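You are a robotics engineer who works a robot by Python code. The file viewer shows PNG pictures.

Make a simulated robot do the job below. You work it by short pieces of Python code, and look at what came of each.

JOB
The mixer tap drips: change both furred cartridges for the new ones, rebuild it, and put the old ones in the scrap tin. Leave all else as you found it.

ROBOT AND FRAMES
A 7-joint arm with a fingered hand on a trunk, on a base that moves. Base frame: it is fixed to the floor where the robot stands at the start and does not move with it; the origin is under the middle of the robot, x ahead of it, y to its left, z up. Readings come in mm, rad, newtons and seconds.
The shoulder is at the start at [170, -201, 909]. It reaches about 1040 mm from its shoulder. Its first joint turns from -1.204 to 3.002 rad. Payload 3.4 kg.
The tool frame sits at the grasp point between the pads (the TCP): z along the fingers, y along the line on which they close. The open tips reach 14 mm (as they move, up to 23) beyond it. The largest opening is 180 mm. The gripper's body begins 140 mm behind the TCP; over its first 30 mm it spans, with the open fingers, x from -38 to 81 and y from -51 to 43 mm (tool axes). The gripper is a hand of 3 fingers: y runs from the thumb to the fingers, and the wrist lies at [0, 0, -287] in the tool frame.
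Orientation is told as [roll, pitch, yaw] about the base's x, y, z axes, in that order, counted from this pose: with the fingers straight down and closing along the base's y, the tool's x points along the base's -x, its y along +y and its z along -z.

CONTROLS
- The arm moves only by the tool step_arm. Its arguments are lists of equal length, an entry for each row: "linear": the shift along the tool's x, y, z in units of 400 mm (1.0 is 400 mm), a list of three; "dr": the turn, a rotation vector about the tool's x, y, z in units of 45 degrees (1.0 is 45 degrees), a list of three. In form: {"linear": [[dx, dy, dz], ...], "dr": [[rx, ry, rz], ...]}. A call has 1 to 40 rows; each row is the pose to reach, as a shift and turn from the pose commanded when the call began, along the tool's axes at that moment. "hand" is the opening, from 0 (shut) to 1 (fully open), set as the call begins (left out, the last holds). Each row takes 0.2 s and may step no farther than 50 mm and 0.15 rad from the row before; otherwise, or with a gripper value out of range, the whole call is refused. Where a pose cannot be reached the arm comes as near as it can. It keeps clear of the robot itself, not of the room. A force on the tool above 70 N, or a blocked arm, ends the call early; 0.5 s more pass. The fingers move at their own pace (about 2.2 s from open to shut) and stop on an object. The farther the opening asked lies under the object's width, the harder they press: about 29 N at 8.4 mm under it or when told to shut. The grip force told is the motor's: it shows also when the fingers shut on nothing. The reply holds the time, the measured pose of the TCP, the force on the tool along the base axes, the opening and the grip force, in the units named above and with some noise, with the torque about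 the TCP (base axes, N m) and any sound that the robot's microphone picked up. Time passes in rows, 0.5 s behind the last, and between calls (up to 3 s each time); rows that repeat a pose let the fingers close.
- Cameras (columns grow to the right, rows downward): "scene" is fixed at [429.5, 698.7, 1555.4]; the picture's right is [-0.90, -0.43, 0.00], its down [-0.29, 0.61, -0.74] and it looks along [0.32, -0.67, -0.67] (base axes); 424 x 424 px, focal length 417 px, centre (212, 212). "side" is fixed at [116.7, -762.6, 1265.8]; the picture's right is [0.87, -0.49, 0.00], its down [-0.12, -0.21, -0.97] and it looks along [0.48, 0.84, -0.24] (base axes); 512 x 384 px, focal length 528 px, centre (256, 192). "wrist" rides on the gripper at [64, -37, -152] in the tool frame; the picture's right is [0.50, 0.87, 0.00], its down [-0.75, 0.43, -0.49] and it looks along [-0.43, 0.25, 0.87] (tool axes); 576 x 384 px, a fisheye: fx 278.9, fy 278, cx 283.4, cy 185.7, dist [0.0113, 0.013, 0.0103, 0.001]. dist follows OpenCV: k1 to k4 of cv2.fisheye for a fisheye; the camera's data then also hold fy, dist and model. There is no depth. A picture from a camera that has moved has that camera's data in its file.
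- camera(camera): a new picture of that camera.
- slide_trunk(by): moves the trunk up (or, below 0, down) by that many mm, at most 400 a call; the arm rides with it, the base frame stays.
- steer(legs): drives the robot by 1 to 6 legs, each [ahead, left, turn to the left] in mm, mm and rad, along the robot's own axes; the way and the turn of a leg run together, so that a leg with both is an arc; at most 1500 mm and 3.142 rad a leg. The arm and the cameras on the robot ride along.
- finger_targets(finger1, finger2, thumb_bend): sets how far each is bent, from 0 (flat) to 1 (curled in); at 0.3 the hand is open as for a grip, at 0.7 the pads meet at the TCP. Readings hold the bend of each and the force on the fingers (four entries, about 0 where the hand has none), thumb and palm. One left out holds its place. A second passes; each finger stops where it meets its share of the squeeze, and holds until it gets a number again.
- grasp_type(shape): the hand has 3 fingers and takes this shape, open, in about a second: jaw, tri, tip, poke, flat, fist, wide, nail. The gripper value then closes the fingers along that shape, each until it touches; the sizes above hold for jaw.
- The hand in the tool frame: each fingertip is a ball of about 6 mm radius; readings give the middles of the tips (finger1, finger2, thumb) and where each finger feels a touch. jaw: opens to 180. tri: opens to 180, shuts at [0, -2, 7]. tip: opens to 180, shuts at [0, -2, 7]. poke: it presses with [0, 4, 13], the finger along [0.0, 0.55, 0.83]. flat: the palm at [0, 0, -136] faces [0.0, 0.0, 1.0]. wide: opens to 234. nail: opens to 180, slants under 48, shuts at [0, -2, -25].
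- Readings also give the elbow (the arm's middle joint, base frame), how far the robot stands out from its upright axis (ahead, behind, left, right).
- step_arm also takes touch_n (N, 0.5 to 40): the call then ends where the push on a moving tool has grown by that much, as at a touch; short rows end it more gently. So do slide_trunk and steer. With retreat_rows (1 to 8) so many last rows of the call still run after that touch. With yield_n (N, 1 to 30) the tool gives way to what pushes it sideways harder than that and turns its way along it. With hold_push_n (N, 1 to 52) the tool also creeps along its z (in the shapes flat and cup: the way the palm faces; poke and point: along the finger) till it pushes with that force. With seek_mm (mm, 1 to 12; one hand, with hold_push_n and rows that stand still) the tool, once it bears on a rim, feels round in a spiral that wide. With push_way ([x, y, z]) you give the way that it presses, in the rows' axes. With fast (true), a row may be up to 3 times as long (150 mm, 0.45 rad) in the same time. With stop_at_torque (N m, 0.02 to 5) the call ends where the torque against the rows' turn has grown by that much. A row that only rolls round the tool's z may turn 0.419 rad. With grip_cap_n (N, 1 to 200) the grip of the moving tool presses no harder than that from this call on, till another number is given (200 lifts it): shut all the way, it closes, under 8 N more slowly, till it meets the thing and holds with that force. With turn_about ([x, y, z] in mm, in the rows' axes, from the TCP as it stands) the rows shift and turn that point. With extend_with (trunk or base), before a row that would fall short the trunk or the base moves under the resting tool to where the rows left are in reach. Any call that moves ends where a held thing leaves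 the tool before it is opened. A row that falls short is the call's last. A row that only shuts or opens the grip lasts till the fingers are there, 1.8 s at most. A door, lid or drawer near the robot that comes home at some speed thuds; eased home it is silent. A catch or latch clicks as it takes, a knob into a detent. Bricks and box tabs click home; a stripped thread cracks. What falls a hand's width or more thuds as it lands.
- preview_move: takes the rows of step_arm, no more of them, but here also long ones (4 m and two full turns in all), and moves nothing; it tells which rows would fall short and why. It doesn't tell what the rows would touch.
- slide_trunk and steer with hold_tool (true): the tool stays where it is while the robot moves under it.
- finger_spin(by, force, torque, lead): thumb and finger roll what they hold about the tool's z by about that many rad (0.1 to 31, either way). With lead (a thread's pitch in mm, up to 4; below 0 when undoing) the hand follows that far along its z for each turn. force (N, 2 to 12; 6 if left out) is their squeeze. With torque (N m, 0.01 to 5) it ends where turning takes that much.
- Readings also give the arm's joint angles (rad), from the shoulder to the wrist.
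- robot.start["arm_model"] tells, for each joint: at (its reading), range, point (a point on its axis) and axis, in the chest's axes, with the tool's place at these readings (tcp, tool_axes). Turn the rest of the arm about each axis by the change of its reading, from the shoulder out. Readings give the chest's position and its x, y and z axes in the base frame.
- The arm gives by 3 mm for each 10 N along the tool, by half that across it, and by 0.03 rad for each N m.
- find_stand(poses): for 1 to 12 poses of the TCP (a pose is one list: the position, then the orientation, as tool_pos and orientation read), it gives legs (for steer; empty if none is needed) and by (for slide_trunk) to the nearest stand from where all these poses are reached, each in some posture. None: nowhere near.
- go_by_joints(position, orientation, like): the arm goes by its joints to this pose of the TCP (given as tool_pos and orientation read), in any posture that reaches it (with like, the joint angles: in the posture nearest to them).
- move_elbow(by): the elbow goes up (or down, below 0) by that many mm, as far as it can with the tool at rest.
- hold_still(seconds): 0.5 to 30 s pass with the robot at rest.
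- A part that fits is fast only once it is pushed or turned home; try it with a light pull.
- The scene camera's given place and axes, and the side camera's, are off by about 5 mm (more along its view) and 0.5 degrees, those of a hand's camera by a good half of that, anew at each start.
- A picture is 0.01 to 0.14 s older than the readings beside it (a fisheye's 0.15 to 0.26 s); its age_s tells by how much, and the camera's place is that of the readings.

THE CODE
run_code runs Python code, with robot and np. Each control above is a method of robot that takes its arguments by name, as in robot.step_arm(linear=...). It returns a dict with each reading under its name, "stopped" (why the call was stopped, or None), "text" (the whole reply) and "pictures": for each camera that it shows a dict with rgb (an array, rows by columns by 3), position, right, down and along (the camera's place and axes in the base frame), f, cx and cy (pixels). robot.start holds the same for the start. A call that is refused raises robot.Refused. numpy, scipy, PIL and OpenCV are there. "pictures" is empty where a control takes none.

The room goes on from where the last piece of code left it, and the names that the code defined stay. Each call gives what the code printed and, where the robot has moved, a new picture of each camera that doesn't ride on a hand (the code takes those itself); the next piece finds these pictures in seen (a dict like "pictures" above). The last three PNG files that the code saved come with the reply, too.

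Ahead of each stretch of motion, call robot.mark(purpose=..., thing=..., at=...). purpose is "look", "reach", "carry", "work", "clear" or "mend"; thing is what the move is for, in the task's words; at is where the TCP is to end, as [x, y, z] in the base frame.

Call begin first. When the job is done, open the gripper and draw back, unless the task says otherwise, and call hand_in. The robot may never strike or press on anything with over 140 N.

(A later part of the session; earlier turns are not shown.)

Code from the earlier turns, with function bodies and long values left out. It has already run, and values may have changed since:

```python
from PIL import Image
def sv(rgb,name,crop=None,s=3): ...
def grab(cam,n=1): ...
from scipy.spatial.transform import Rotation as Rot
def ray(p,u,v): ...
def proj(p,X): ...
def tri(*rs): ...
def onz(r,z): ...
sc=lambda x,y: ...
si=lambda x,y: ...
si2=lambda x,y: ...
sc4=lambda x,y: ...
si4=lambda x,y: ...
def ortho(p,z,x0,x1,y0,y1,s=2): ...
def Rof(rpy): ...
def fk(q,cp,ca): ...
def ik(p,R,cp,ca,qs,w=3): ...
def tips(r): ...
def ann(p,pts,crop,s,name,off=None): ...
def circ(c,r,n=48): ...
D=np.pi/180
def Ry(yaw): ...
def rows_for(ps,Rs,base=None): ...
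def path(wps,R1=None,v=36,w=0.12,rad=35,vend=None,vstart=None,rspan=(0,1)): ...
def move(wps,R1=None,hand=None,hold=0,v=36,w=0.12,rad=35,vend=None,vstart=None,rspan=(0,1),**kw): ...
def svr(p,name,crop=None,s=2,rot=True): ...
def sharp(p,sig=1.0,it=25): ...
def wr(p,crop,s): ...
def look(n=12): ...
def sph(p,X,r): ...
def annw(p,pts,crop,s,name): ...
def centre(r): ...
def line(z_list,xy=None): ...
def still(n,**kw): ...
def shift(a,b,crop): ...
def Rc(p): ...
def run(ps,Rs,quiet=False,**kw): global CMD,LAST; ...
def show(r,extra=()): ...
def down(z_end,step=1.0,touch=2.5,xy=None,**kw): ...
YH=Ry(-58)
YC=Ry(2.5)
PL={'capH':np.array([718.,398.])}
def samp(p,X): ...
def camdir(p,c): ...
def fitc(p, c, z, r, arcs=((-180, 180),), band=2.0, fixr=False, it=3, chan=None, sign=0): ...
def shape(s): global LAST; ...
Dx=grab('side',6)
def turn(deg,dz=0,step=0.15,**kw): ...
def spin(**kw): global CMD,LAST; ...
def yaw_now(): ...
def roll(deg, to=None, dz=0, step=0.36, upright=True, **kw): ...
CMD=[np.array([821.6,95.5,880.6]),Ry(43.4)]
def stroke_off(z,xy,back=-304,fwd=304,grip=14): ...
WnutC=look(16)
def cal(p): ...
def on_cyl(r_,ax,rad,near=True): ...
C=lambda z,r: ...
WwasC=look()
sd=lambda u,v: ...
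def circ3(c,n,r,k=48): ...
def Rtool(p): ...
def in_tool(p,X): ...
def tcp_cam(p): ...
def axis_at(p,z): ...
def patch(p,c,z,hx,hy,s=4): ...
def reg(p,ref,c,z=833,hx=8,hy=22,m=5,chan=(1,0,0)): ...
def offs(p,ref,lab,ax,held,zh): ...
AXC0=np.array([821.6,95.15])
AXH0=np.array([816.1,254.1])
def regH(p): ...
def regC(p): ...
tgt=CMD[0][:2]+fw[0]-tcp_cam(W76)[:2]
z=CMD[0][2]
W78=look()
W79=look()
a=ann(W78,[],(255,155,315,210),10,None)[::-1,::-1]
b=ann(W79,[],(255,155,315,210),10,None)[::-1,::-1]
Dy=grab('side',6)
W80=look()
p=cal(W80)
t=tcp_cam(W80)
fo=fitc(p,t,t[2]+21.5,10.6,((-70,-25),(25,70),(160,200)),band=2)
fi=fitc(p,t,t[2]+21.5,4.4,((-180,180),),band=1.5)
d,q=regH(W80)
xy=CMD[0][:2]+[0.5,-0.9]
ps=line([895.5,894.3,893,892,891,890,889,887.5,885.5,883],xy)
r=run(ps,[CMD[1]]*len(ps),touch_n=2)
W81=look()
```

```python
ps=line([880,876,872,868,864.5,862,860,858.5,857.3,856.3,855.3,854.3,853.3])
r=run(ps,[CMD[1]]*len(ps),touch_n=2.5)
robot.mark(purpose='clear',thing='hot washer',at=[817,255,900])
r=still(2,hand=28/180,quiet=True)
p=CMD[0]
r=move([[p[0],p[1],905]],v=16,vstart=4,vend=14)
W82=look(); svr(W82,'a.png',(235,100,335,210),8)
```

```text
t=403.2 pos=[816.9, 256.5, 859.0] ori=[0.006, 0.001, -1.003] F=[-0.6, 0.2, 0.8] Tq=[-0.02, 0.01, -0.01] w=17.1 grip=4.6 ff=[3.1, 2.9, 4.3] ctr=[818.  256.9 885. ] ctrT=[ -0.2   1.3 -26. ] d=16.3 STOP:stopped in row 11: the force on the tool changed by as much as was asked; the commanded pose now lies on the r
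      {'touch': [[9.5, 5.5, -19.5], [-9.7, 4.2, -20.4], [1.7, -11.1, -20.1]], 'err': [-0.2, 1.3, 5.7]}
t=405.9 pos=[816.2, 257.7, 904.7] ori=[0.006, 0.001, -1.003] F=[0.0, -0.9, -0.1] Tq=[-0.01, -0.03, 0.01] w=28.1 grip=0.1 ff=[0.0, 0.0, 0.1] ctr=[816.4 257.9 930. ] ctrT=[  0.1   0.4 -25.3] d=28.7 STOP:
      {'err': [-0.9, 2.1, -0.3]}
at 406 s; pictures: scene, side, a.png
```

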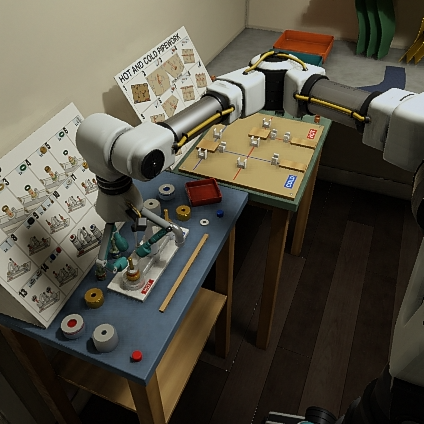

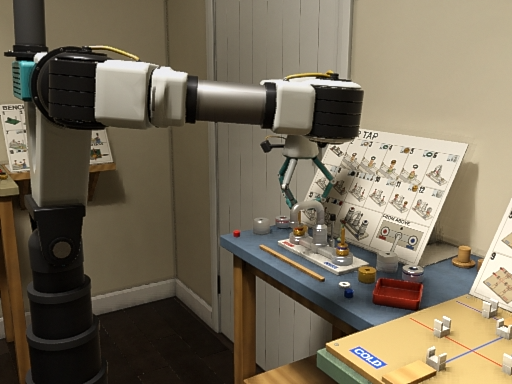

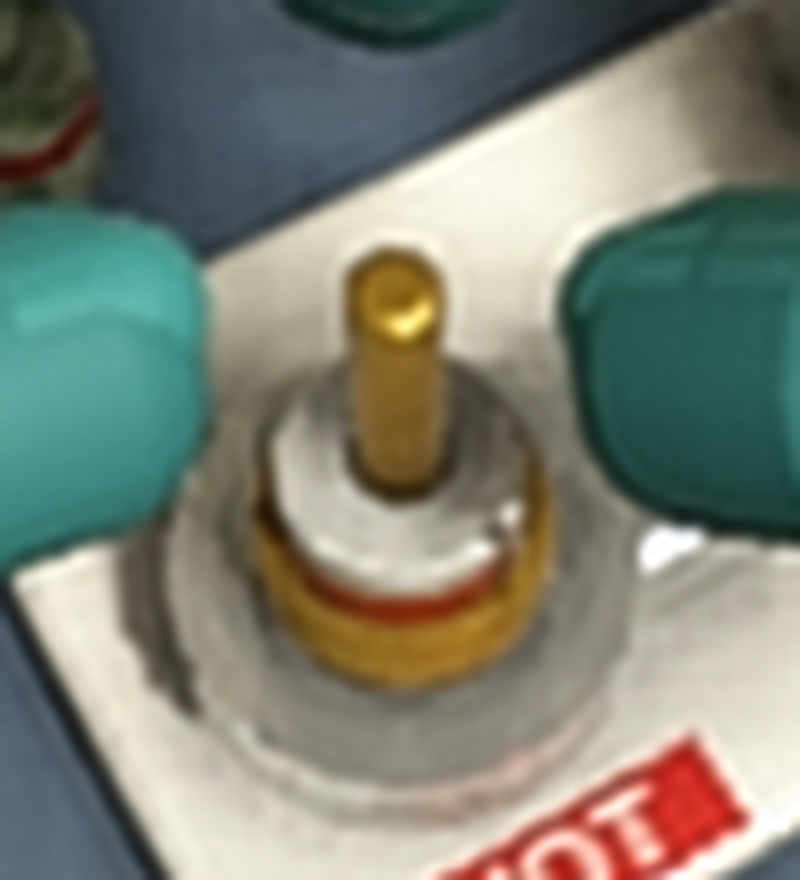

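```python
d,q=regH(W82); print(d,q,'stem',fitc(cal(W82),AXH0+d,909.5,3.6,((-90,90),),band=1.5)[0]-d,'washer', fitc(cal(W82),AXH0+d,877.3,10.5,((-100,-30),(30,100)),band=1.2)[0]-d)
fw=fitc(cal(WwasC),[765,14],825.1,10.6,((-180,180),),band=2); WC=PL['wasC_cmd'][:2]+fw[0]-tcp_cam(WwasC)[:2]; print(WC)
robot.mark(purpose='reach',thing='cold washer',at=[*WC,802.5])
p=CMD[0]
r=move([[p[0],p[1],975],[775,40,975],[*WC,900],[*WC,830]],YC,hand=31/180,v=36,w=0.14,rad=40,vstart=14,vend=7,rspan=(0.12,0.75))
W83=look(); svr(W83,'b.png',(190,70,380,260),4)
fw=fitc(cal(W83),WC,825.1,10.6,((-180,180),),band=3); dd=fw[0]-tcp_cam(W83)[:2]; print(fw,dd)
assert np.linalg.norm(dd)<4 and abs(fw[1]-10.6)<0.5
tgt=CMD[0][:2]+dd
r=move([[*tgt,818],[*tgt,806.5]],v=6,rad=6,vend=2,vstart=4,quiet=True)
r=down(798,touch=2.0)
assert r['stopped'] and abs(r['tool_pos'][2]-802.7)<3
r=still(9,hand=0,grip_cap_n=5,hold_push_n=3); print(r['fingertips'])
robot.mark(purpose='carry',thing='cold washer',at=[822,95,857])
z=CMD[0][2]; r=run(line([z+d for d in (3,8,15,23)]),[CMD[1]]*4,hand=0)
W84=look(); svr(W84,'a.png',(220,120,350,240),6)
```

```text
[-1.25  0.  ] 0.96 stem [817.81 253.99] washer [817.8  253.79]
[765.24  13.88]
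t=409.4 pos=[769.5, 12.4, 829.4] ori=[0.001, -0.007, 0.055] F=[-0.1, 0.2, -0.5] Tq=[0.04, -0.01, 0.01] w=31.1 grip=0.0 ff=[0.0, 0.0, 0.1] ctr=[768.7  12.  854.4] ctrT=[  0.7  -0.3 -25. ] d=31.6 STOP:
      {'err': [4.3, -1.5, -0.6]}
(array([763.66,  13.39]), 10.6, 0.07, 90) [-4.  -0.3]
Traceback (most recent call last):
  File "code91", line 9, in <module>
    assert np.linalg.norm(dd)<4 and abs(fw[1]-10.6)<0.5
           ^^^^^^^^^^^^^^^^^^^^^^^^^^^^^^^^^^^^^^^^^^^^
AssertionError
at 409 s; pictures: scene, side, b.png
```

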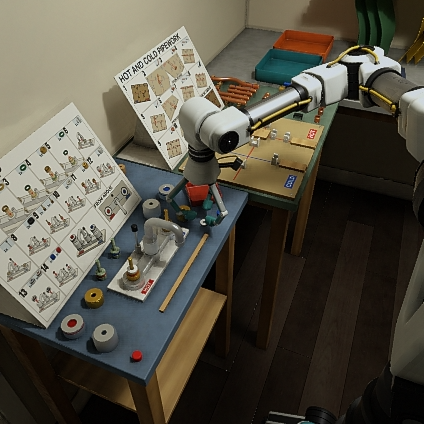

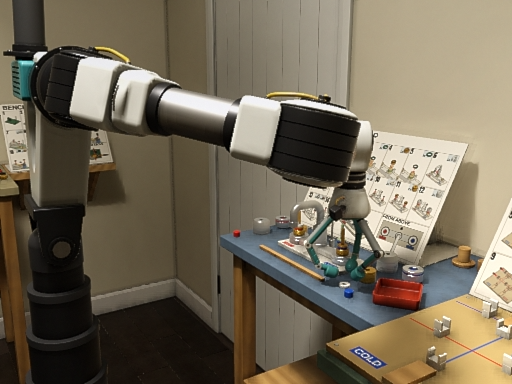

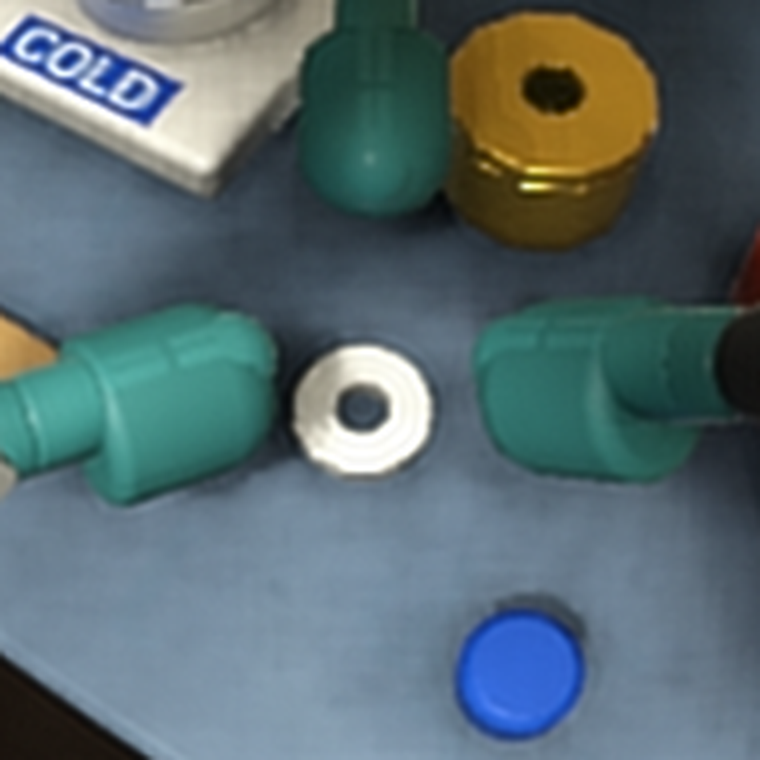

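```python
CMD[1]=Rof([0.001,-0.007,0.053])
tgt=CMD[0][:2]+dd
r=move([[*tgt,818],[*tgt,806.5]],YC,v=6,rad=6,vend=2,vstart=4)
r=down(798,touch=2.0)
assert r['stopped'] and abs(r['tool_pos'][2]-802.7)<3
r=still(9,hand=0,grip_cap_n=5,hold_push_n=3); print(r['fingertips'])
robot.mark(purpose='carry',thing='cold washer',at=[822,95,857])
z=CMD[0][2]; r=run(line([z+d for d in (3,8,15,23)]),[CMD[1]]*4,hand=0)
W84=look(); svr(W84,'a.png',(220,120,350,240),6)
```

```text
t=410.8 pos=[764.1, 12.3, 805.7] ori=[0.0, 0.005, 0.046] F=[-0.6, 0.0, 0.1] Tq=[0.01, -0.03, -0.03] w=31.1 grip=0.1 ff=[0.1, 0.0, 0.0] ctr=[763.6  11.9 830.7] ctrT=[  0.7  -0.3 -25. ] d=31.6 STOP:
      {'err': [1.4, -0.8, -0.8]}
t=412.6 pos=[764.5, 12.9, 802.2] ori=[0.0, 0.005, 0.046] F=[0.5, -0.7, 1.2] Tq=[-0.03, -0.01, -0.01] w=30.3 grip=0.2 ff=[0.0, 0.0, 1.2] ctr=[764.   12.5 827.2] ctrT=[  0.7  -0.3 -25. ] d=31.6 STOP:stopped in row 7: the force on the tool changed by as much as was asked; the commanded pose now lies on the ro
      {'touch': [None, None, [-1.1, -20.9, -16.6]], 'err': [1.3, 0.1, 4.2]}
t=415.4 pos=[764.6, 13.0, 802.7] ori=[-0.002, 0.003, 0.046] F=[-0.04, 0.15, 3.63] Tq=[0.0, -0.03, 0.03] w=16.5 grip=4.8 ff=[3.6, 4.0, 5.0] ctr=[764.6  15.3 828.8] ctrT=[ -0.1   2.2 -26.1] d=16.4 STOP:
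      {'touch': [[9.1, 5.4, -21.2], [-10.5, 3.8, -19.9], [1.2, -11.3, -21.3]], 'err': [1.4, 0.2, 0.9]}
[[13.3, 7.0, -26.0], [-13.0, 8.1, -25.3], [0.1, -12.0, -27.1]]
t=416.7 pos=[762.7, 14.0, 825.1] ori=[0.0, 0.005, 0.046] F=[-0.3, -0.7, 0.1] Tq=[-0.02, 0.02, -0.01] w=15.5 grip=5.0 ff=[3.2, 3.3, 2.7] ctr=[763.2  16.  850.3] ctrT=[ -0.4   2.  -25.2] d=15.9 STOP:
      {'touch': [[7.4, 5.9, -19.7], [-10.3, 3.1, -20.1], [1.1, -11.3, -19.1]], 'err': [-0.5, 1.2, 0.5]}
at 417 s; pictures: scene, side, a.png
```

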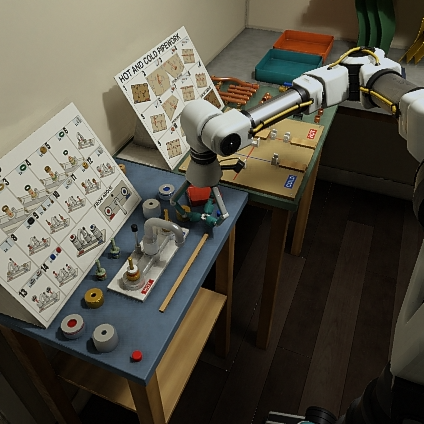

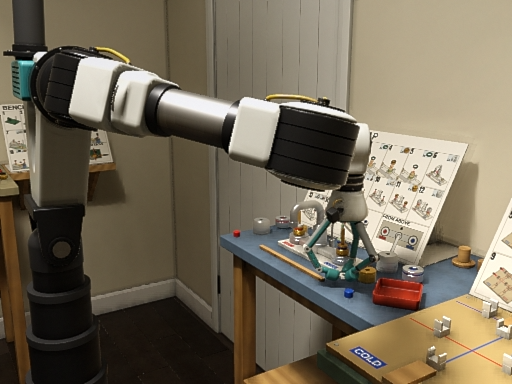

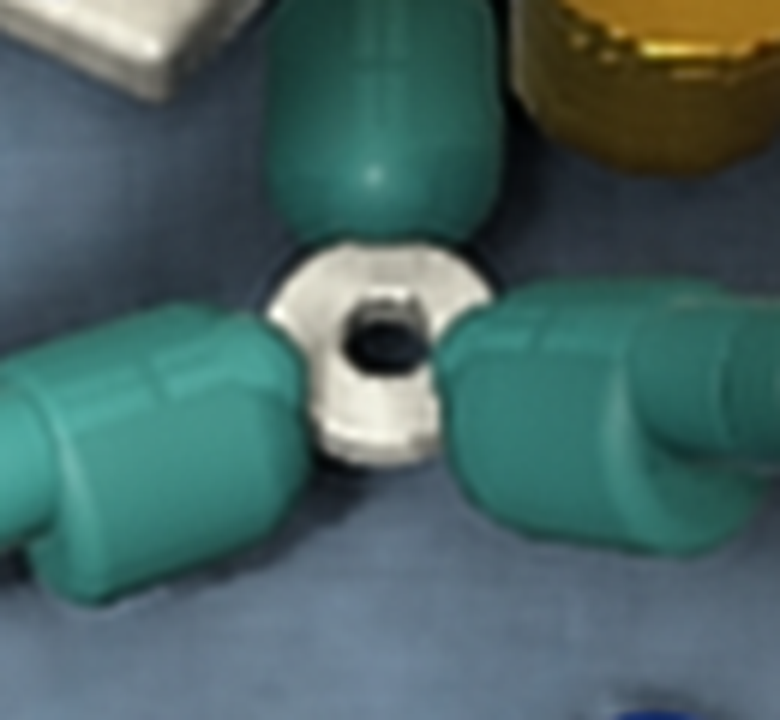

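```python
p=CMD[0]
r=move([[p[0],p[1],915],[823.3,95.0,915],[823.3,95.0,896.5]],YC,v=20,rad=22,vend=3,vstart=6,hold=1)
W85=look()
p=cal(W85); t=tcp_cam(W85)
fo=fitc(p,t,t[2]+21.5,10.6,((-70,-25),(25,70),(160,200)),band=2); fi=fitc(p,t,t[2]+21.5,4.4,((-180,180),),band=1.5); d,q=regC(W85)
print(t,fo,fi,d,q,'stem by label',AXC0+d,'move by',AXC0+d-fo[0])
annw(p,[circ([*fo[0],t[2]+21.5],10.6),circ([*fo[0],t[2]+21.5],4.4),circ([*(AXC0+d),909.5],3.5),circ([*(AXC0+d),873.5],10.5),circ([*(AXC0+d),853.5],13.6)],(245,110,325,220),9,'b.png')
```

```text
t=419.5 pos=[823.4, 94.3, 896.8] ori=[0.002, -0.002, 0.045] F=[-0.2, 0.1, -0.3] Tq=[-0.02, -0.01, 0.03] w=16.0 grip=5.1 ff=[2.8, 3.2, 3.6] ctr=[823.7  96.3 922. ] ctrT=[ -0.4   2.  -25.2] d=15.9 STOP:
      {'touch': [[9.6, 5.6, -19.2], [-9.3, 3.7, -19.7], [1.5, -10.7, -20.0]], 'err': [0.1, -0.7, 0.3]}
[823.47  94.98 897.65] (array([822.81,  93.93]), 11.29, 0.1, 33) (array([823.57,  94.75]), 4.19, 0.1, 81) [0.   1.25] 0.98 stem by label [821.6  96.4] move by [-1.21  2.47]
at 419 s; pictures: scene, side, b.png
```

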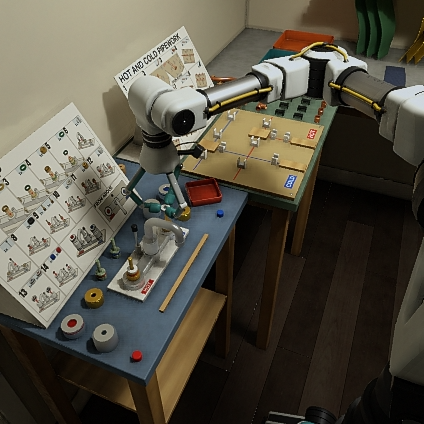

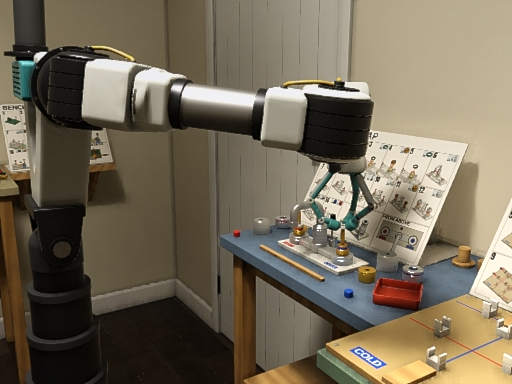

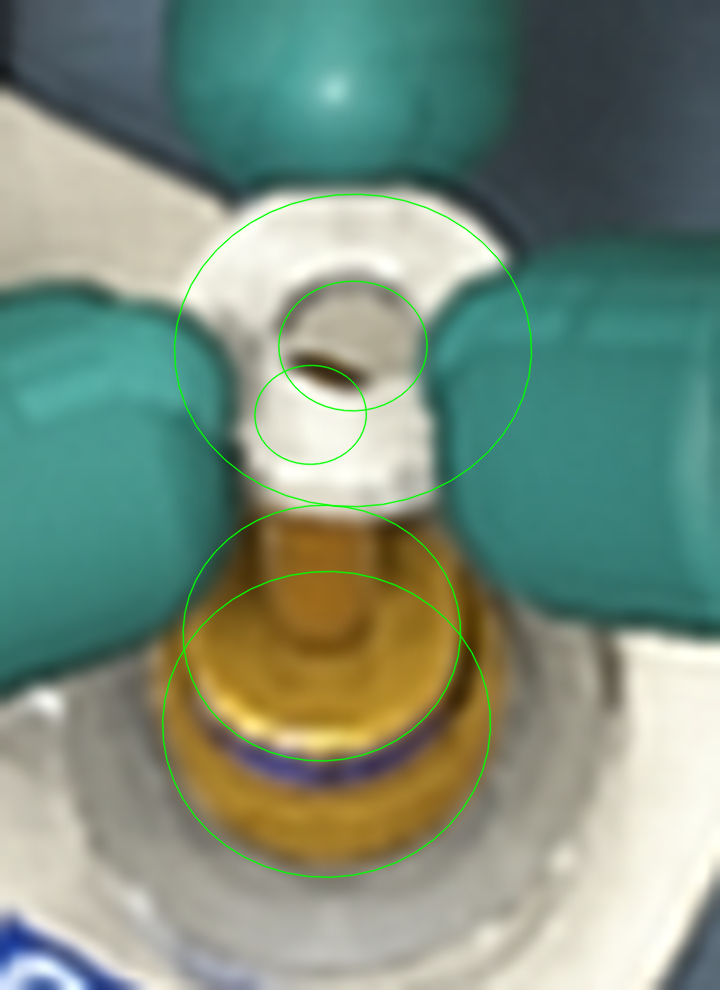

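```python
xy=CMD[0][:2]+[-1.35,2.0]
ps=line([896,894.8,893.5,892.3,891.2,890.1,889,887.5,885.5,883],xy)
r=run(ps,[CMD[1]]*len(ps),touch_n=2)
W86=look(); svr(W86,'a.png',(245,140,325,220),9)
```

```text
t=421.9 pos=[822.1, 96.3, 883.7] ori=[0.004, -0.003, 0.045] F=[0.8, 0.0, 0.0] Tq=[0.02, 0.01, -0.02] w=15.8 grip=5.2 ff=[2.8, 3.9, 4.0] ctr=[822.4  98.2 908.9] ctrT=[ -0.4   2.  -25.2] d=15.9 STOP:
      {'touch': [[8.2, 5.3, -19.2], [-9.9, 3.6, -20.7], [0.6, -10.1, -20.9]], 'err': [0.1, -0.5, 0.7]}
at 422 s; pictures: scene, side, a.png
```

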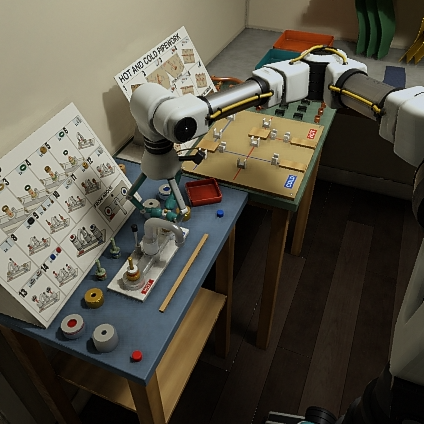

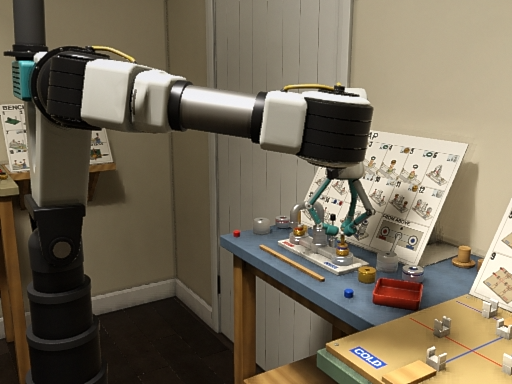

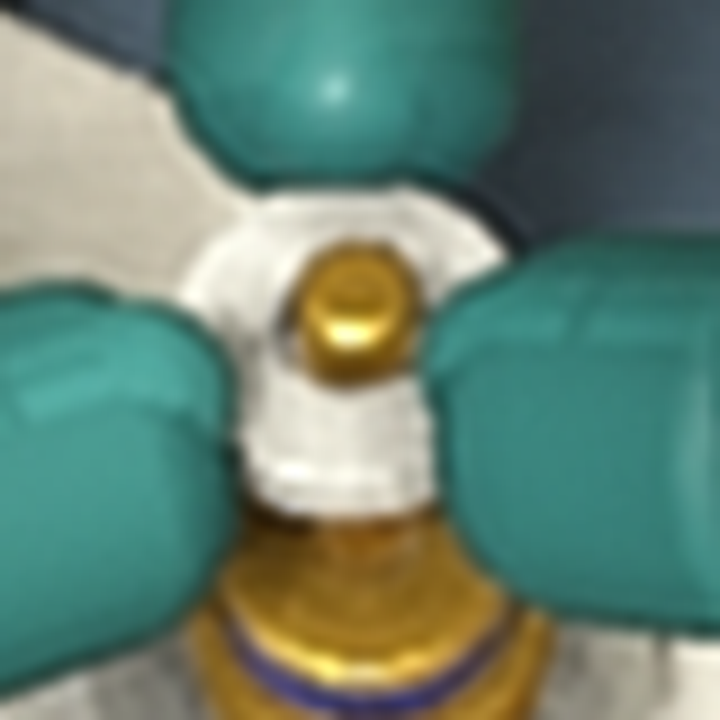

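```python
ps=line([880,876,872,868,864.5,862,860,858.5,857.3,856.3,855.3,854.3,853.3],CMD[0][:2]+[0.3,-0.7])
r=run(ps,[CMD[1]]*len(ps),touch_n=2.5)
robot.mark(purpose='clear',thing='cold washer',at=[822.4,95.6,905])
r=still(2,hand=28/180,quiet=True)
p=CMD[0]
r=move([[p[0],p[1],905]],v=16,vstart=4,vend=14,quiet=True)
W87=look(); svr(W87,'a.png',(235,100,335,210),7)
d,q=regC(W87); print(d,q,'stem',fitc(cal(W87),AXC0+d,909.5,3.6,((-90,90),),band=1.5)[0]-d,'washer', fitc(cal(W87),AXC0+d,877.3,10.5,((-100,-30),(30,100)),band=1.2)[0]-d)
NUTARC=((-100,-25),(25,100))
fn=fitc(cal(WnutC),[825,14],847,17,NUTARC,band=2.5); NCp=PL['nutC_cmd'][:2]+fn[0]-tcp_cam(WnutC)[:2]; print(fn,NCp)
robot.mark(purpose='reach',thing='cold retaining nut',at=[*NCp,840])
r=move([[p[0],p[1],935],[*NCp,945]],Ry(28),v=22,w=0.14,rad=20,vstart=12,vend=8)
r=shape('tip')
r=move([[*NCp,872]],Ry(28),hand=45/180,v=8.5,vstart=4,vend=6)
W88=look(); svr(W88,'b.png',(190,70,380,260),4)
fn=fitc(cal(W88),NCp,847,17,NUTARC,band=3); fh=fitc(cal(W88),NCp,847,4.7,band=2.5); print(fn,fh,fn[0]-tcp_cam(W88)[:2])
```

```text
t=424.6 pos=[822.9, 95.7, 857.7] ori=[0.004, -0.002, 0.045] F=[0.3, -0.5, 2.5] Tq=[0.02, 0.03, 0.01] w=16.6 grip=5.2 ff=[4.5, 3.5, 3.1] ctr=[823.2  97.6 883.2] ctrT=[ -0.5   2.  -25.5] d=15.8 STOP:stopped in row 11: the force on the tool changed by as much as was asked; the commanded pose now lies on the r
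      {'touch': [[8.5, 5.4, -19.3], [-8.7, 6.5, -20.5], [-1.1, -11.4, -19.8]], 'err': [0.6, -0.2, 4.4]}
[0.25 1.5 ] 0.96 stem [823.84  95.7 ] washer [823.37  96.2 ]
(array([823.61,  14.8 ]), 17.13, 0.1, 38) [824.66  14.07]
t=429.0 pos=[824.5, 15.4, 942.9] ori=[0.005, -0.001, 0.484] F=[0.7, 0.6, -0.4] Tq=[0.0, 0.04, 0.02] w=27.9 grip=0.0 ff=[0.1, 0.0, 0.0] ctr=[824.5  15.8 968.3] ctrT=[ -0.2   0.5 -25.4] d=28.7 STOP:
      {'err': [-0.2, 1.3, -2.1]}
t=432.8 pos=[825.8, 13.4, 872.4] ori=[0.003, 0.0, 0.484] F=[0.0, 0.0, 0.3] Tq=[-0.01, 0.03, 0.0] w=45.4 grip=0.0 ff=[0.0, 0.0, 0.1] ctr=[825.9  13.2 865.2] ctrT=[ 0.  -0.2  7.2] d=46.4 STOP:
      {'err': [1.1, -0.7, 0.4]}
(array([822.68,  13.39]), 17.15, 0.16, 38) (array([822.4 ,  13.57]), 4.97, 0.13, 90) [-0.39 -0.1 ]
at 433 s; pictures: scene, side, a.png, b.png
```

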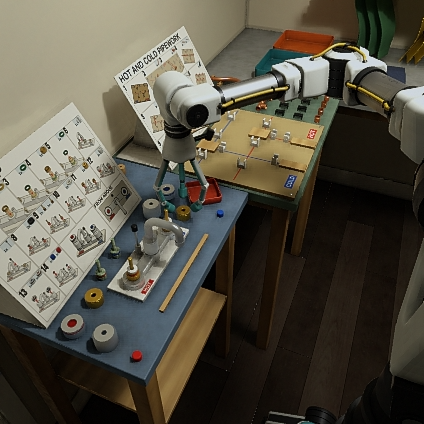

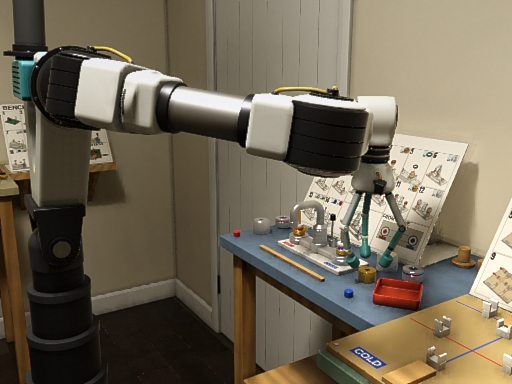

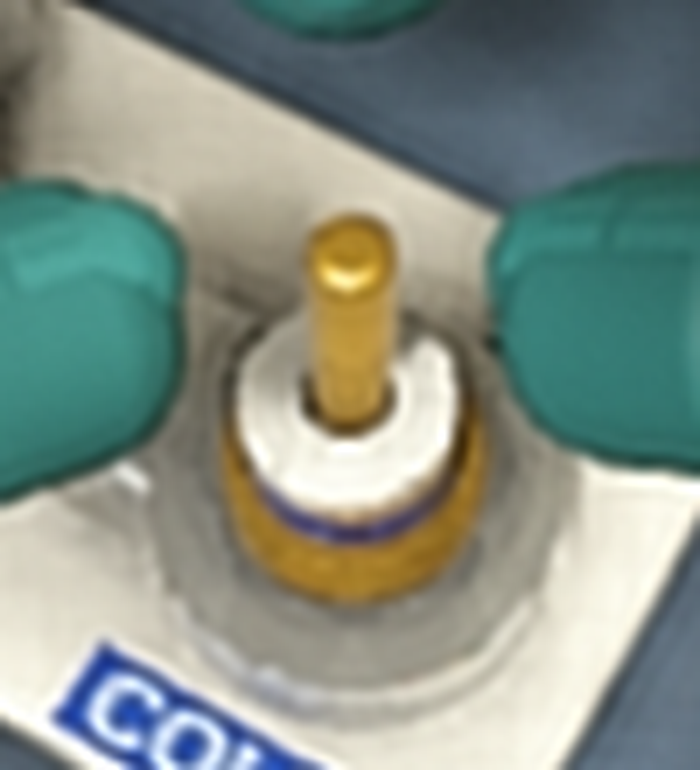

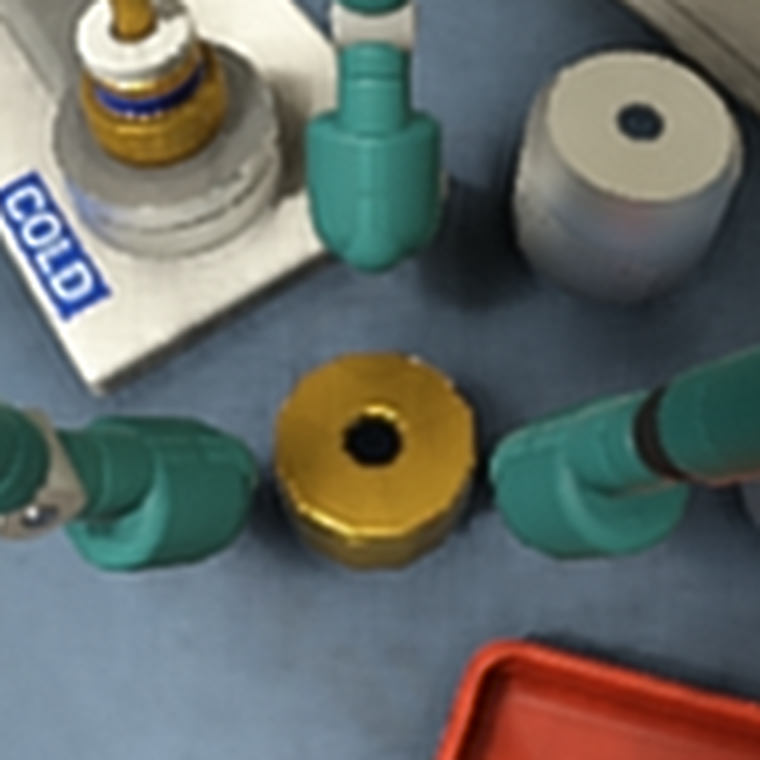

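```python
tgt=CMD[0][:2]+fn[0]-tcp_cam(W88)[:2]
r=move([[*tgt,839.5]],v=9,vstart=5,vend=3,quiet=True)
r=still(4,hand=0,grip_cap_n=14); print(r['fingertips'])
W89=look(); svr(W89,'b.png',(190,70,380,260),4)
a=ann(WnutC,[],(312,225,392,340),7,None)[::-1,::-1]; b=ann(W89,[],(312,225,392,340),7,None)[::-1,::-1]
Image.fromarray(np.hstack([a,b])).save('a.png')
```

```text
t=435.9 pos=[824.9, 13.2, 839.7] ori=[0.005, 0.0, 0.484] F=[0.0, -0.09, 0.22] Tq=[0.02, 0.02, 0.0] w=32.5 grip=13.9 ff=[12.9, 12.4, 13.2] ctr=[823.6  14.9 832.9] ctrT=[0.3 2.1 6.8] d=31.6 STOP:
      {'touch': [[15.6, 10.2, 7.4], [-15.9, 9.1, 6.9], [0.1, -16.9, 7.1]], 'err': [0.3, -0.4, -0.0]}
[[19.6, 12.3, 6.8], [-19.1, 12.0, 7.9], [0.2, -19.7, 5.8]]
at 436 s; pictures: scene, side, b.png, a.png
```

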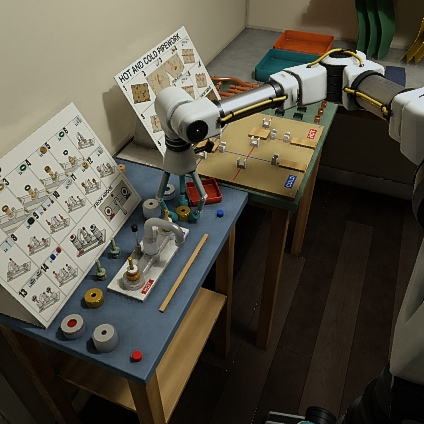

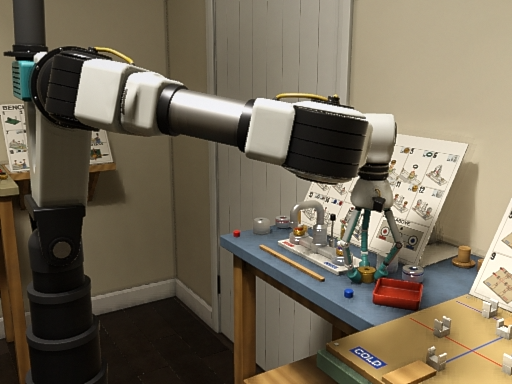

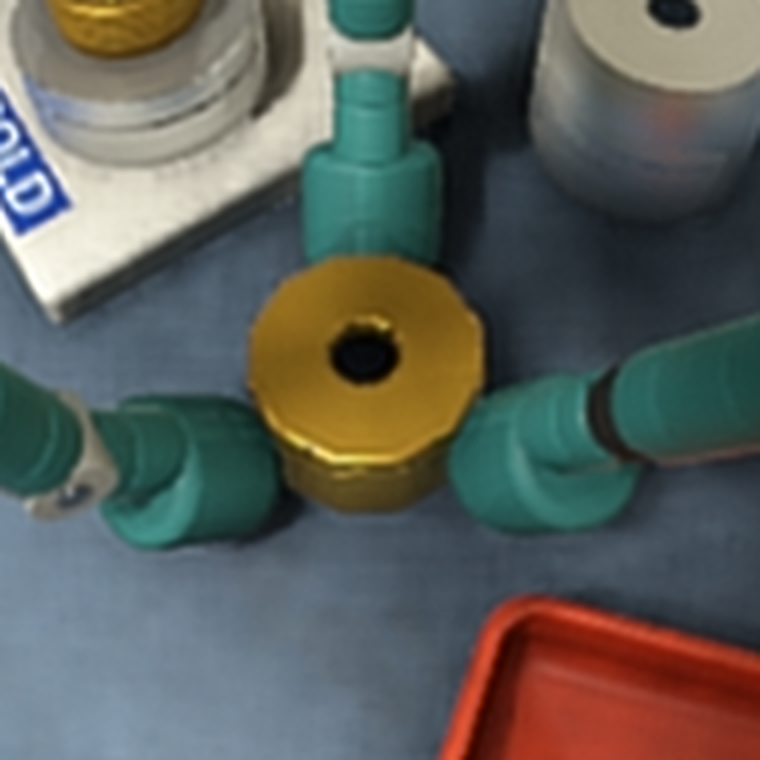

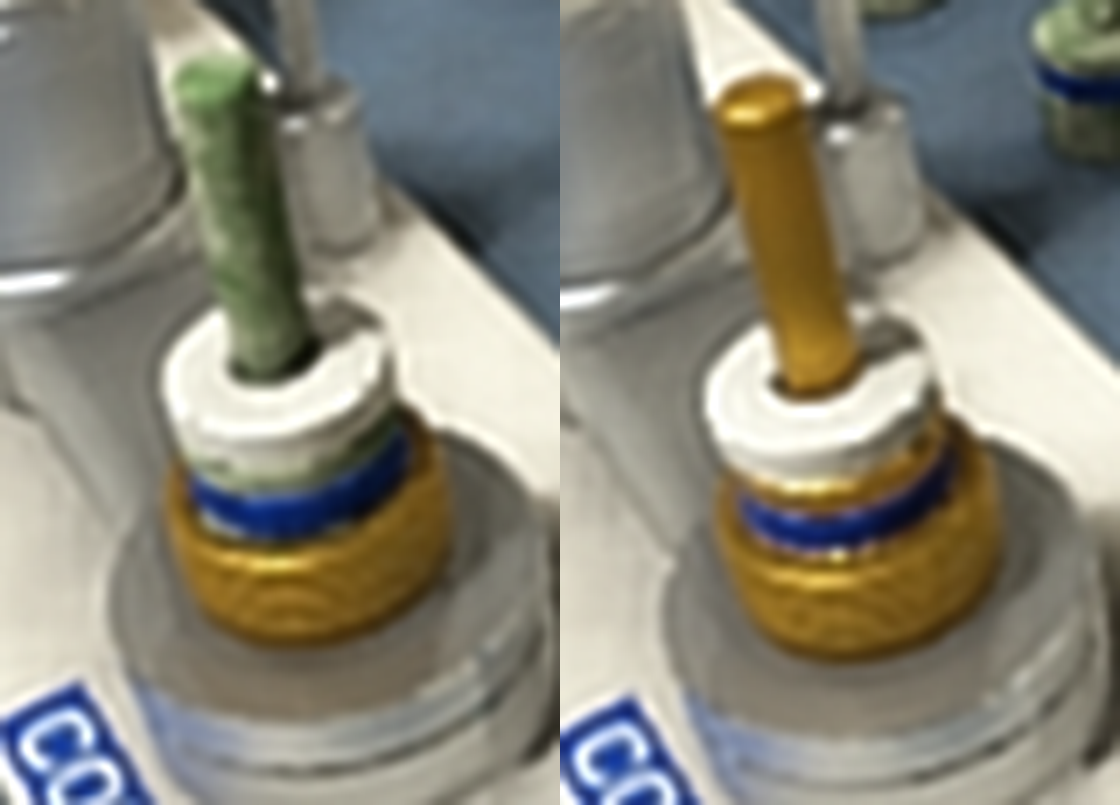

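```python
robot.mark(purpose='carry',thing='cold retaining nut',at=[823,95,882])
p=CMD[0]
r=move([[p[0],p[1],955],[823.2,94.0,955],[823.2,94.0,914]],YC,v=24,rad=22,vend=4,vstart=6,hold=1,rspan=(0.2,0.75))
def align(W,regf,AX0,ztop,rr,arcs,rh=None,name='b.png',chan=None,crop=(235,105,335,225)):
    p=cal(W); t=tcp_cam(W); z=t[2]+ztop
    fo=fitc(p,t,z,rr,arcs,band=2.5,chan=chan); fi=fitc(p,fo[0],z,rh,band=1.2) if rh else None; d,q=regf(W); ax=AX0+d
    print('tcp',t,'held',fo,fi,'label',d,q,'axis',ax,'MOVE',ax-fo[0])
    cs=[circ([*fo[0],z],rr),circ([*ax,909.5],3.5),circ([*ax,853.5],22.3)]+([circ([*fo[0],z],rh)] if rh else [])
    annw(p,cs,crop,8,name); return ax-fo[0]
AXC1=AXC0+[0.6,0.3]; AXH1=AXH0+[0.3,-0.2]
W90=look(); mv=align(W90,regC,AXC1,7.5,17.1,NUTARC,4.9)
```

```text
t=438.8 pos=[823.5, 96.0, 915.0] ori=[0.002, 0.0, 0.046] F=[-0.1, 0.2, -0.7] Tq=[-0.02, 0.01, 0.02] w=32.5 grip=14.0 ff=[13.1, 12.6, 13.2] ctr=[822.5  97.7 908.4] ctrT=[0.9 1.7 6.6] d=30.9 STOP:
      {'touch': [[16.3, 9.4, 6.6], [-16.0, 10.0, 6.8], [-0.2, -17.3, 7.1]], 'err': [0.3, 2.0, 1.0]}
tcp [820.39  95.79 913.59] held (array([819.52,  96.73]), 17.09, 0.13, 38) (array([819.29,  96.79]), 5.09, 0.11, 85) label [-1.   0.5] 0.98 axis [821.2   95.95] MOVE [ 1.68 -0.78]
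at 439 s; pictures: scene, side, b.png
```

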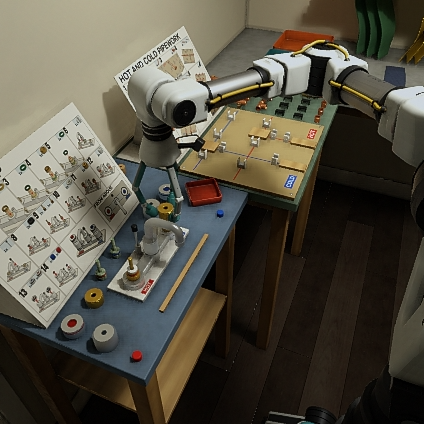

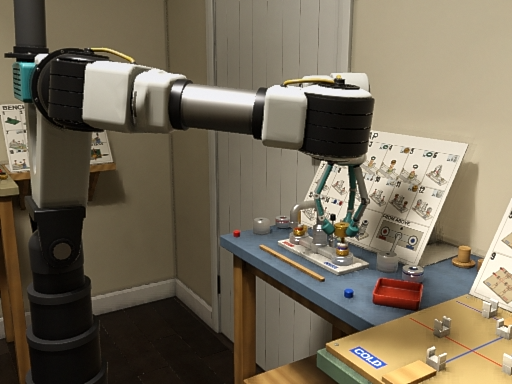

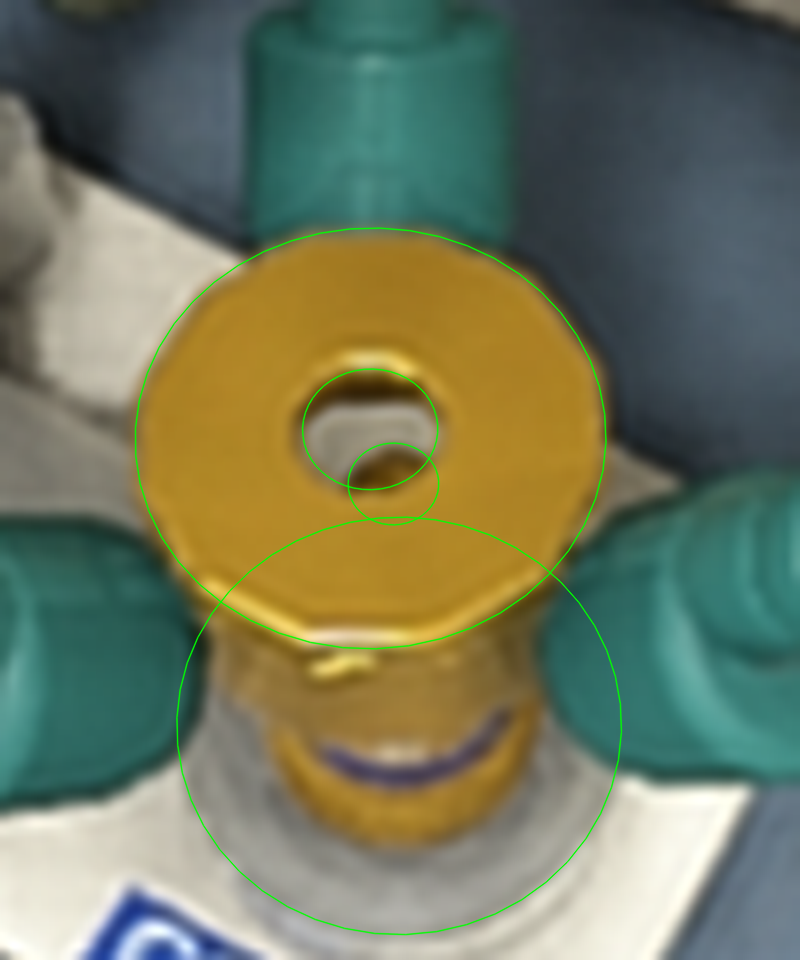

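```python
def roll(deg,to=None,dz=0,step=0.36,piv=None,**kw):
    # roll about the vertical through piv (offset from the TCP, base axes), eased at both ends
    p0,Rb=CMD; a=abs(deg*D); n=max(2,int(np.ceil(a/step))+2)
    wgt=np.minimum(1,np.minimum(np.arange(n)+0.6,np.arange(n)[::-1]+0.6)/1.6); f=np.cumsum(wgt)/wgt.sum()
    p1=(np.array(to,float) if to is not None else p0)+[0,0,dz]; pv=np.zeros(3) if piv is None else np.r_[piv[:2],0]
    Z=[Rot.from_euler('z',deg*D*x).as_matrix() for x in f]
    ps=[p0+(p1-p0)*x+pv-z@pv for x,z in zip(f,Z)]; Rs=[z@Rb for z in Z]
    return run(ps,Rs,**kw)
xy=CMD[0][:2]+[1.6,-0.8]
ps=line([913,911.5,910,908.5,907,905,902.5,900],xy)
r=run(ps,[CMD[1]]*len(ps),touch_n=3)
assert r['stopped'] is None
r=roll(125,dz=-9,step=0.15,piv=np.array([-0.9,0.95]),touch_n=6)
W91=look(); svr(W91,'a.png',(210,100,360,240),5)
if r['stopped'] is None:
    r=down(877,step=1.0,touch=3)
W92=look(); svr(W92,'b.png',(210,100,360,240),5)
Dy=grab('side',4); a=ann(Dx,[],(325,220,360,270),16,None); b=ann(Dy,[],(325,220,360,270),16,None)
Image.fromarray(np.hstack([a,b])).save('c.png')
```

```text
t=440.8 pos=[827.0, 95.3, 901.6] ori=[0.002, 0.0, 0.046] F=[0.3, -0.4, -1.0] Tq=[-0.02, 0.01, -0.01] w=32.5 grip=14.1 ff=[13.1, 12.8, 13.3] ctr=[826.  97. 895.] ctrT=[0.9 1.7 6.6] d=30.9 STOP:
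      {'touch': [[16.2, 9.9, 7.8], [-15.0, 10.0, 6.7], [-0.1, -16.8, 6.8]], 'err': [2.1, 1.4, 1.6]}
t=444.7 pos=[824.5, 96.4, 891.8] ori=[0.001, -0.004, 2.221] F=[-0.2, 0.3, -0.9] Tq=[-0.02, -0.02, -0.01] w=33.0 grip=14.0 ff=[13.7, 12.6, 13.3] ctr=[824.5  96.2 885.7] ctrT=[0.2 0.2 6.1] d=30.2 STOP:
      {'touch': [[16.4, 8.6, 7.2], [-15.3, 9.2, 6.9], [0.4, -17.2, 7.1]], 'err': [-0.5, -0.2, 0.2]}
t=447.7 pos=[824.2, 95.5, 882.5] ori=[-0.001, -0.003, 2.221] F=[-0.8, -1.8, -0.9] Tq=[0.01, -0.01, 0.02] w=31.1 grip=14.4 ff=[14.6, 13.3, 12.3] ctr=[823.6  94.8 876. ] ctrT=[0.2 0.9 6.5] d=29.4 STOP:stopped in row 13: the force on the tool changed by as much as was asked; the commanded pose now lies on the r
      {'touch': [[16.7, 10.0, 7.9], [-15.4, 8.5, 6.4], [-0.3, -16.3, 6.6]], 'err': [-0.6, -1.0, 5.5]}
at 448 s; pictures: scene, side, a.png, b.png, c.png
```

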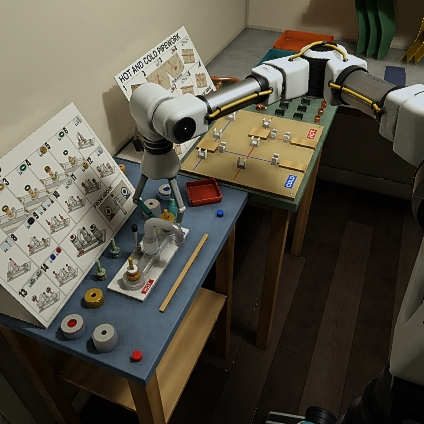

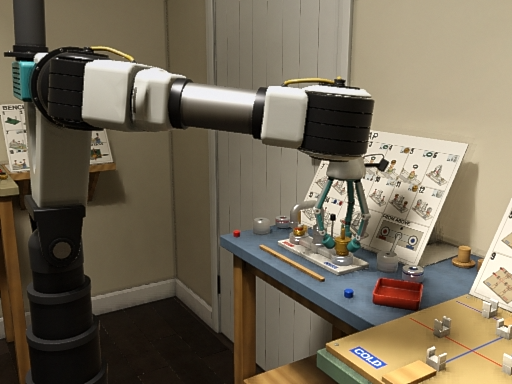

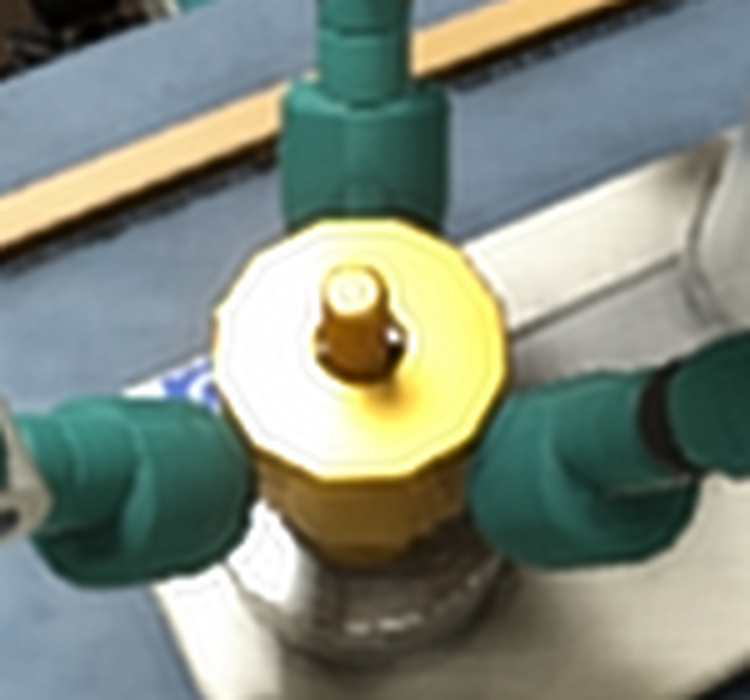

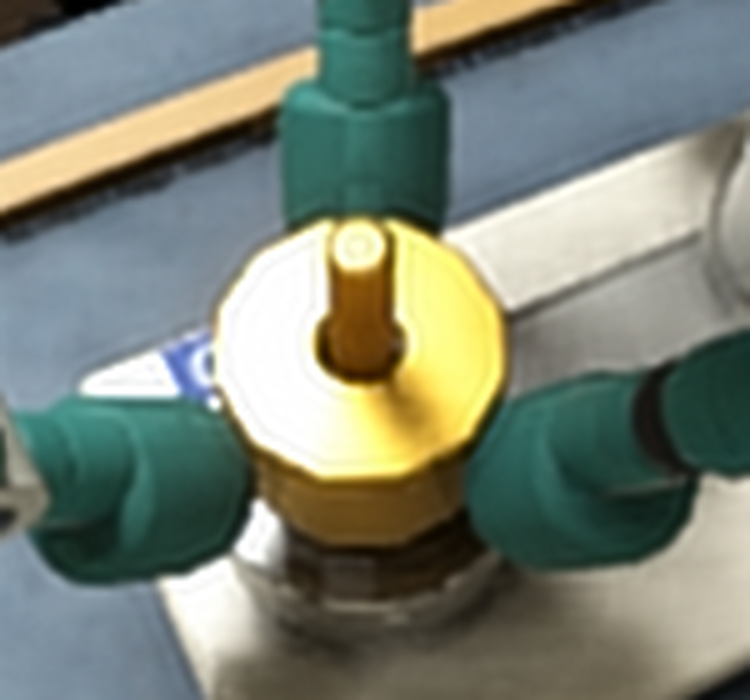

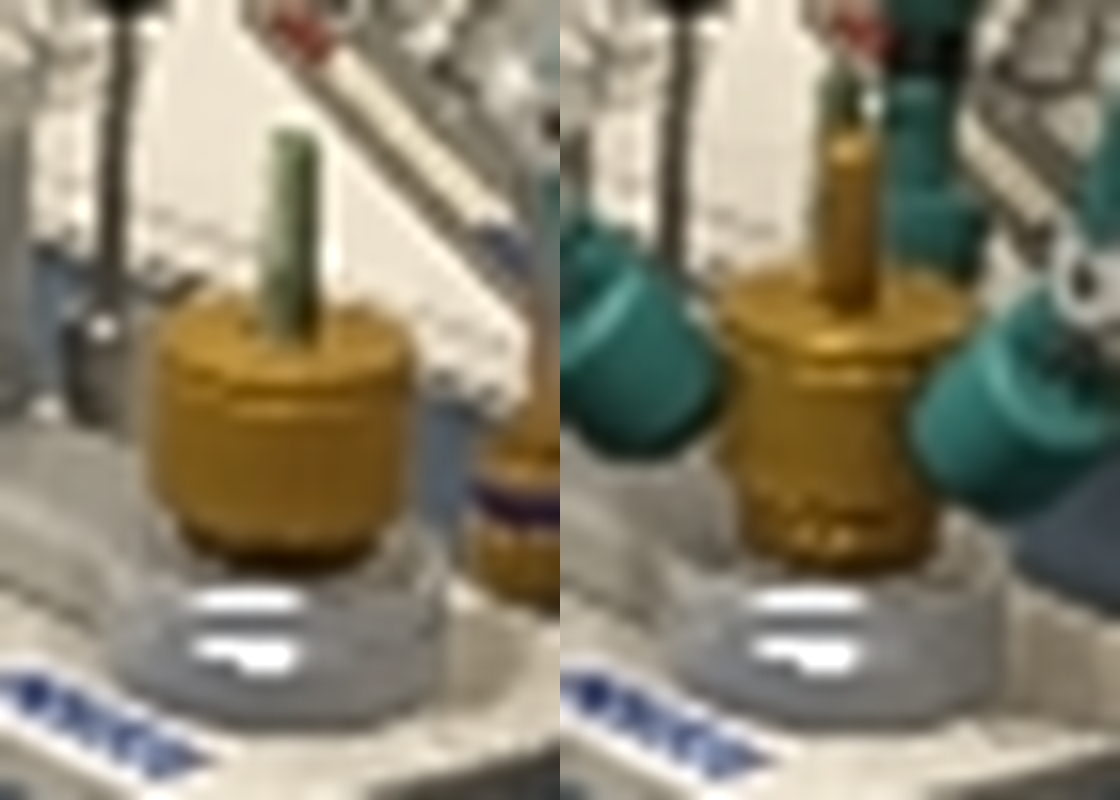

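```python
robot.mark(purpose='work',thing='screw on the cold nut',at=[824,95.3,877])
COLD=np.array([824.2,95.5])
CMD[0][:2]=[824.6,96.0]
r=roll(-305,to=[*COLD,CMD[0][2]],step=0.26,hold_push_n=4,stop_at_torque=0.35); print(r['text'])
W93=look(); svr(W93,'a.png',(210,100,360,240),5)
Dy=grab('side',4); a=ann(Dx,[],(325,220,360,270),16,None); b=ann(Dy,[],(325,220,360,270),16,None)
Image.fromarray(np.hstack([a,b])).save('c.png')
```

```text
t=452.8 pos=[824.2, 95.2, 881.2] ori=[-0.003, -0.003, -3.093] F=[-2.1, -1.2, 1.1] Tq=[-0.01, -0.02, 0.01] w=32.3 grip=13.8 ff=[14.0, 14.1, 13.1] ctr=[824.3  93.6 875. ] ctrT=[0.  1.6 6.2] d=30.9 STOP:
      {'touch': [[16.2, 8.8, 6.1], [-15.4, 10.5, 5.9], [0.2, -17.2, 7.0]], 'err': [0.0, -0.3, -1.6]}
t: 452.8
tool_pos: [824.2, 95.2, 881.2]
orientation: [-0.003, -0.003, -3.093]
ft_force: [-2.1, -1.2, 1.1]
torque: [-0.01, -0.02, 0.01]
width: 32.3
grip_force: 13.8
shape: tip
bend: [0.63, 0.63, 0.63]
finger forces: [14.0, 14.1, 0.0, 0.0, 13.1, 0.0]
fingertips: [[19.0, 11.6, 5.6], [-18.7, 12.1, 5.7], [0.0, -19.8, 7.3]]
touch: [[16.2, 8.8, 6.1], [-15.4, 10.5, 5.9], [0.2, -17.2, 7.0]]
joint angles: [1.194, 0.805, -1.161, 1.939, 1.328, -1.759, 2.581]
elbow: [564.4, -159.8, 1112.5]
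joints allow a turn about the tool's z of: [0.524, -5.585]
trunk travel left (down, up): [-328.0, 215.0]
robot x, y, heading: [258.8, 298.1, 0.017]
stands out: [649.0, 276.0, 269.0, 543.0]
chest position: [277.2, 291.3, 1221.1]
chest axes: [[0.9985, 0.0104, -0.0531], [-0.0102, 0.9999, 0.0048], [0.0532, -0.0043, 0.9986]]
at 453 s; pictures: scene, side, a.png, c.png
```

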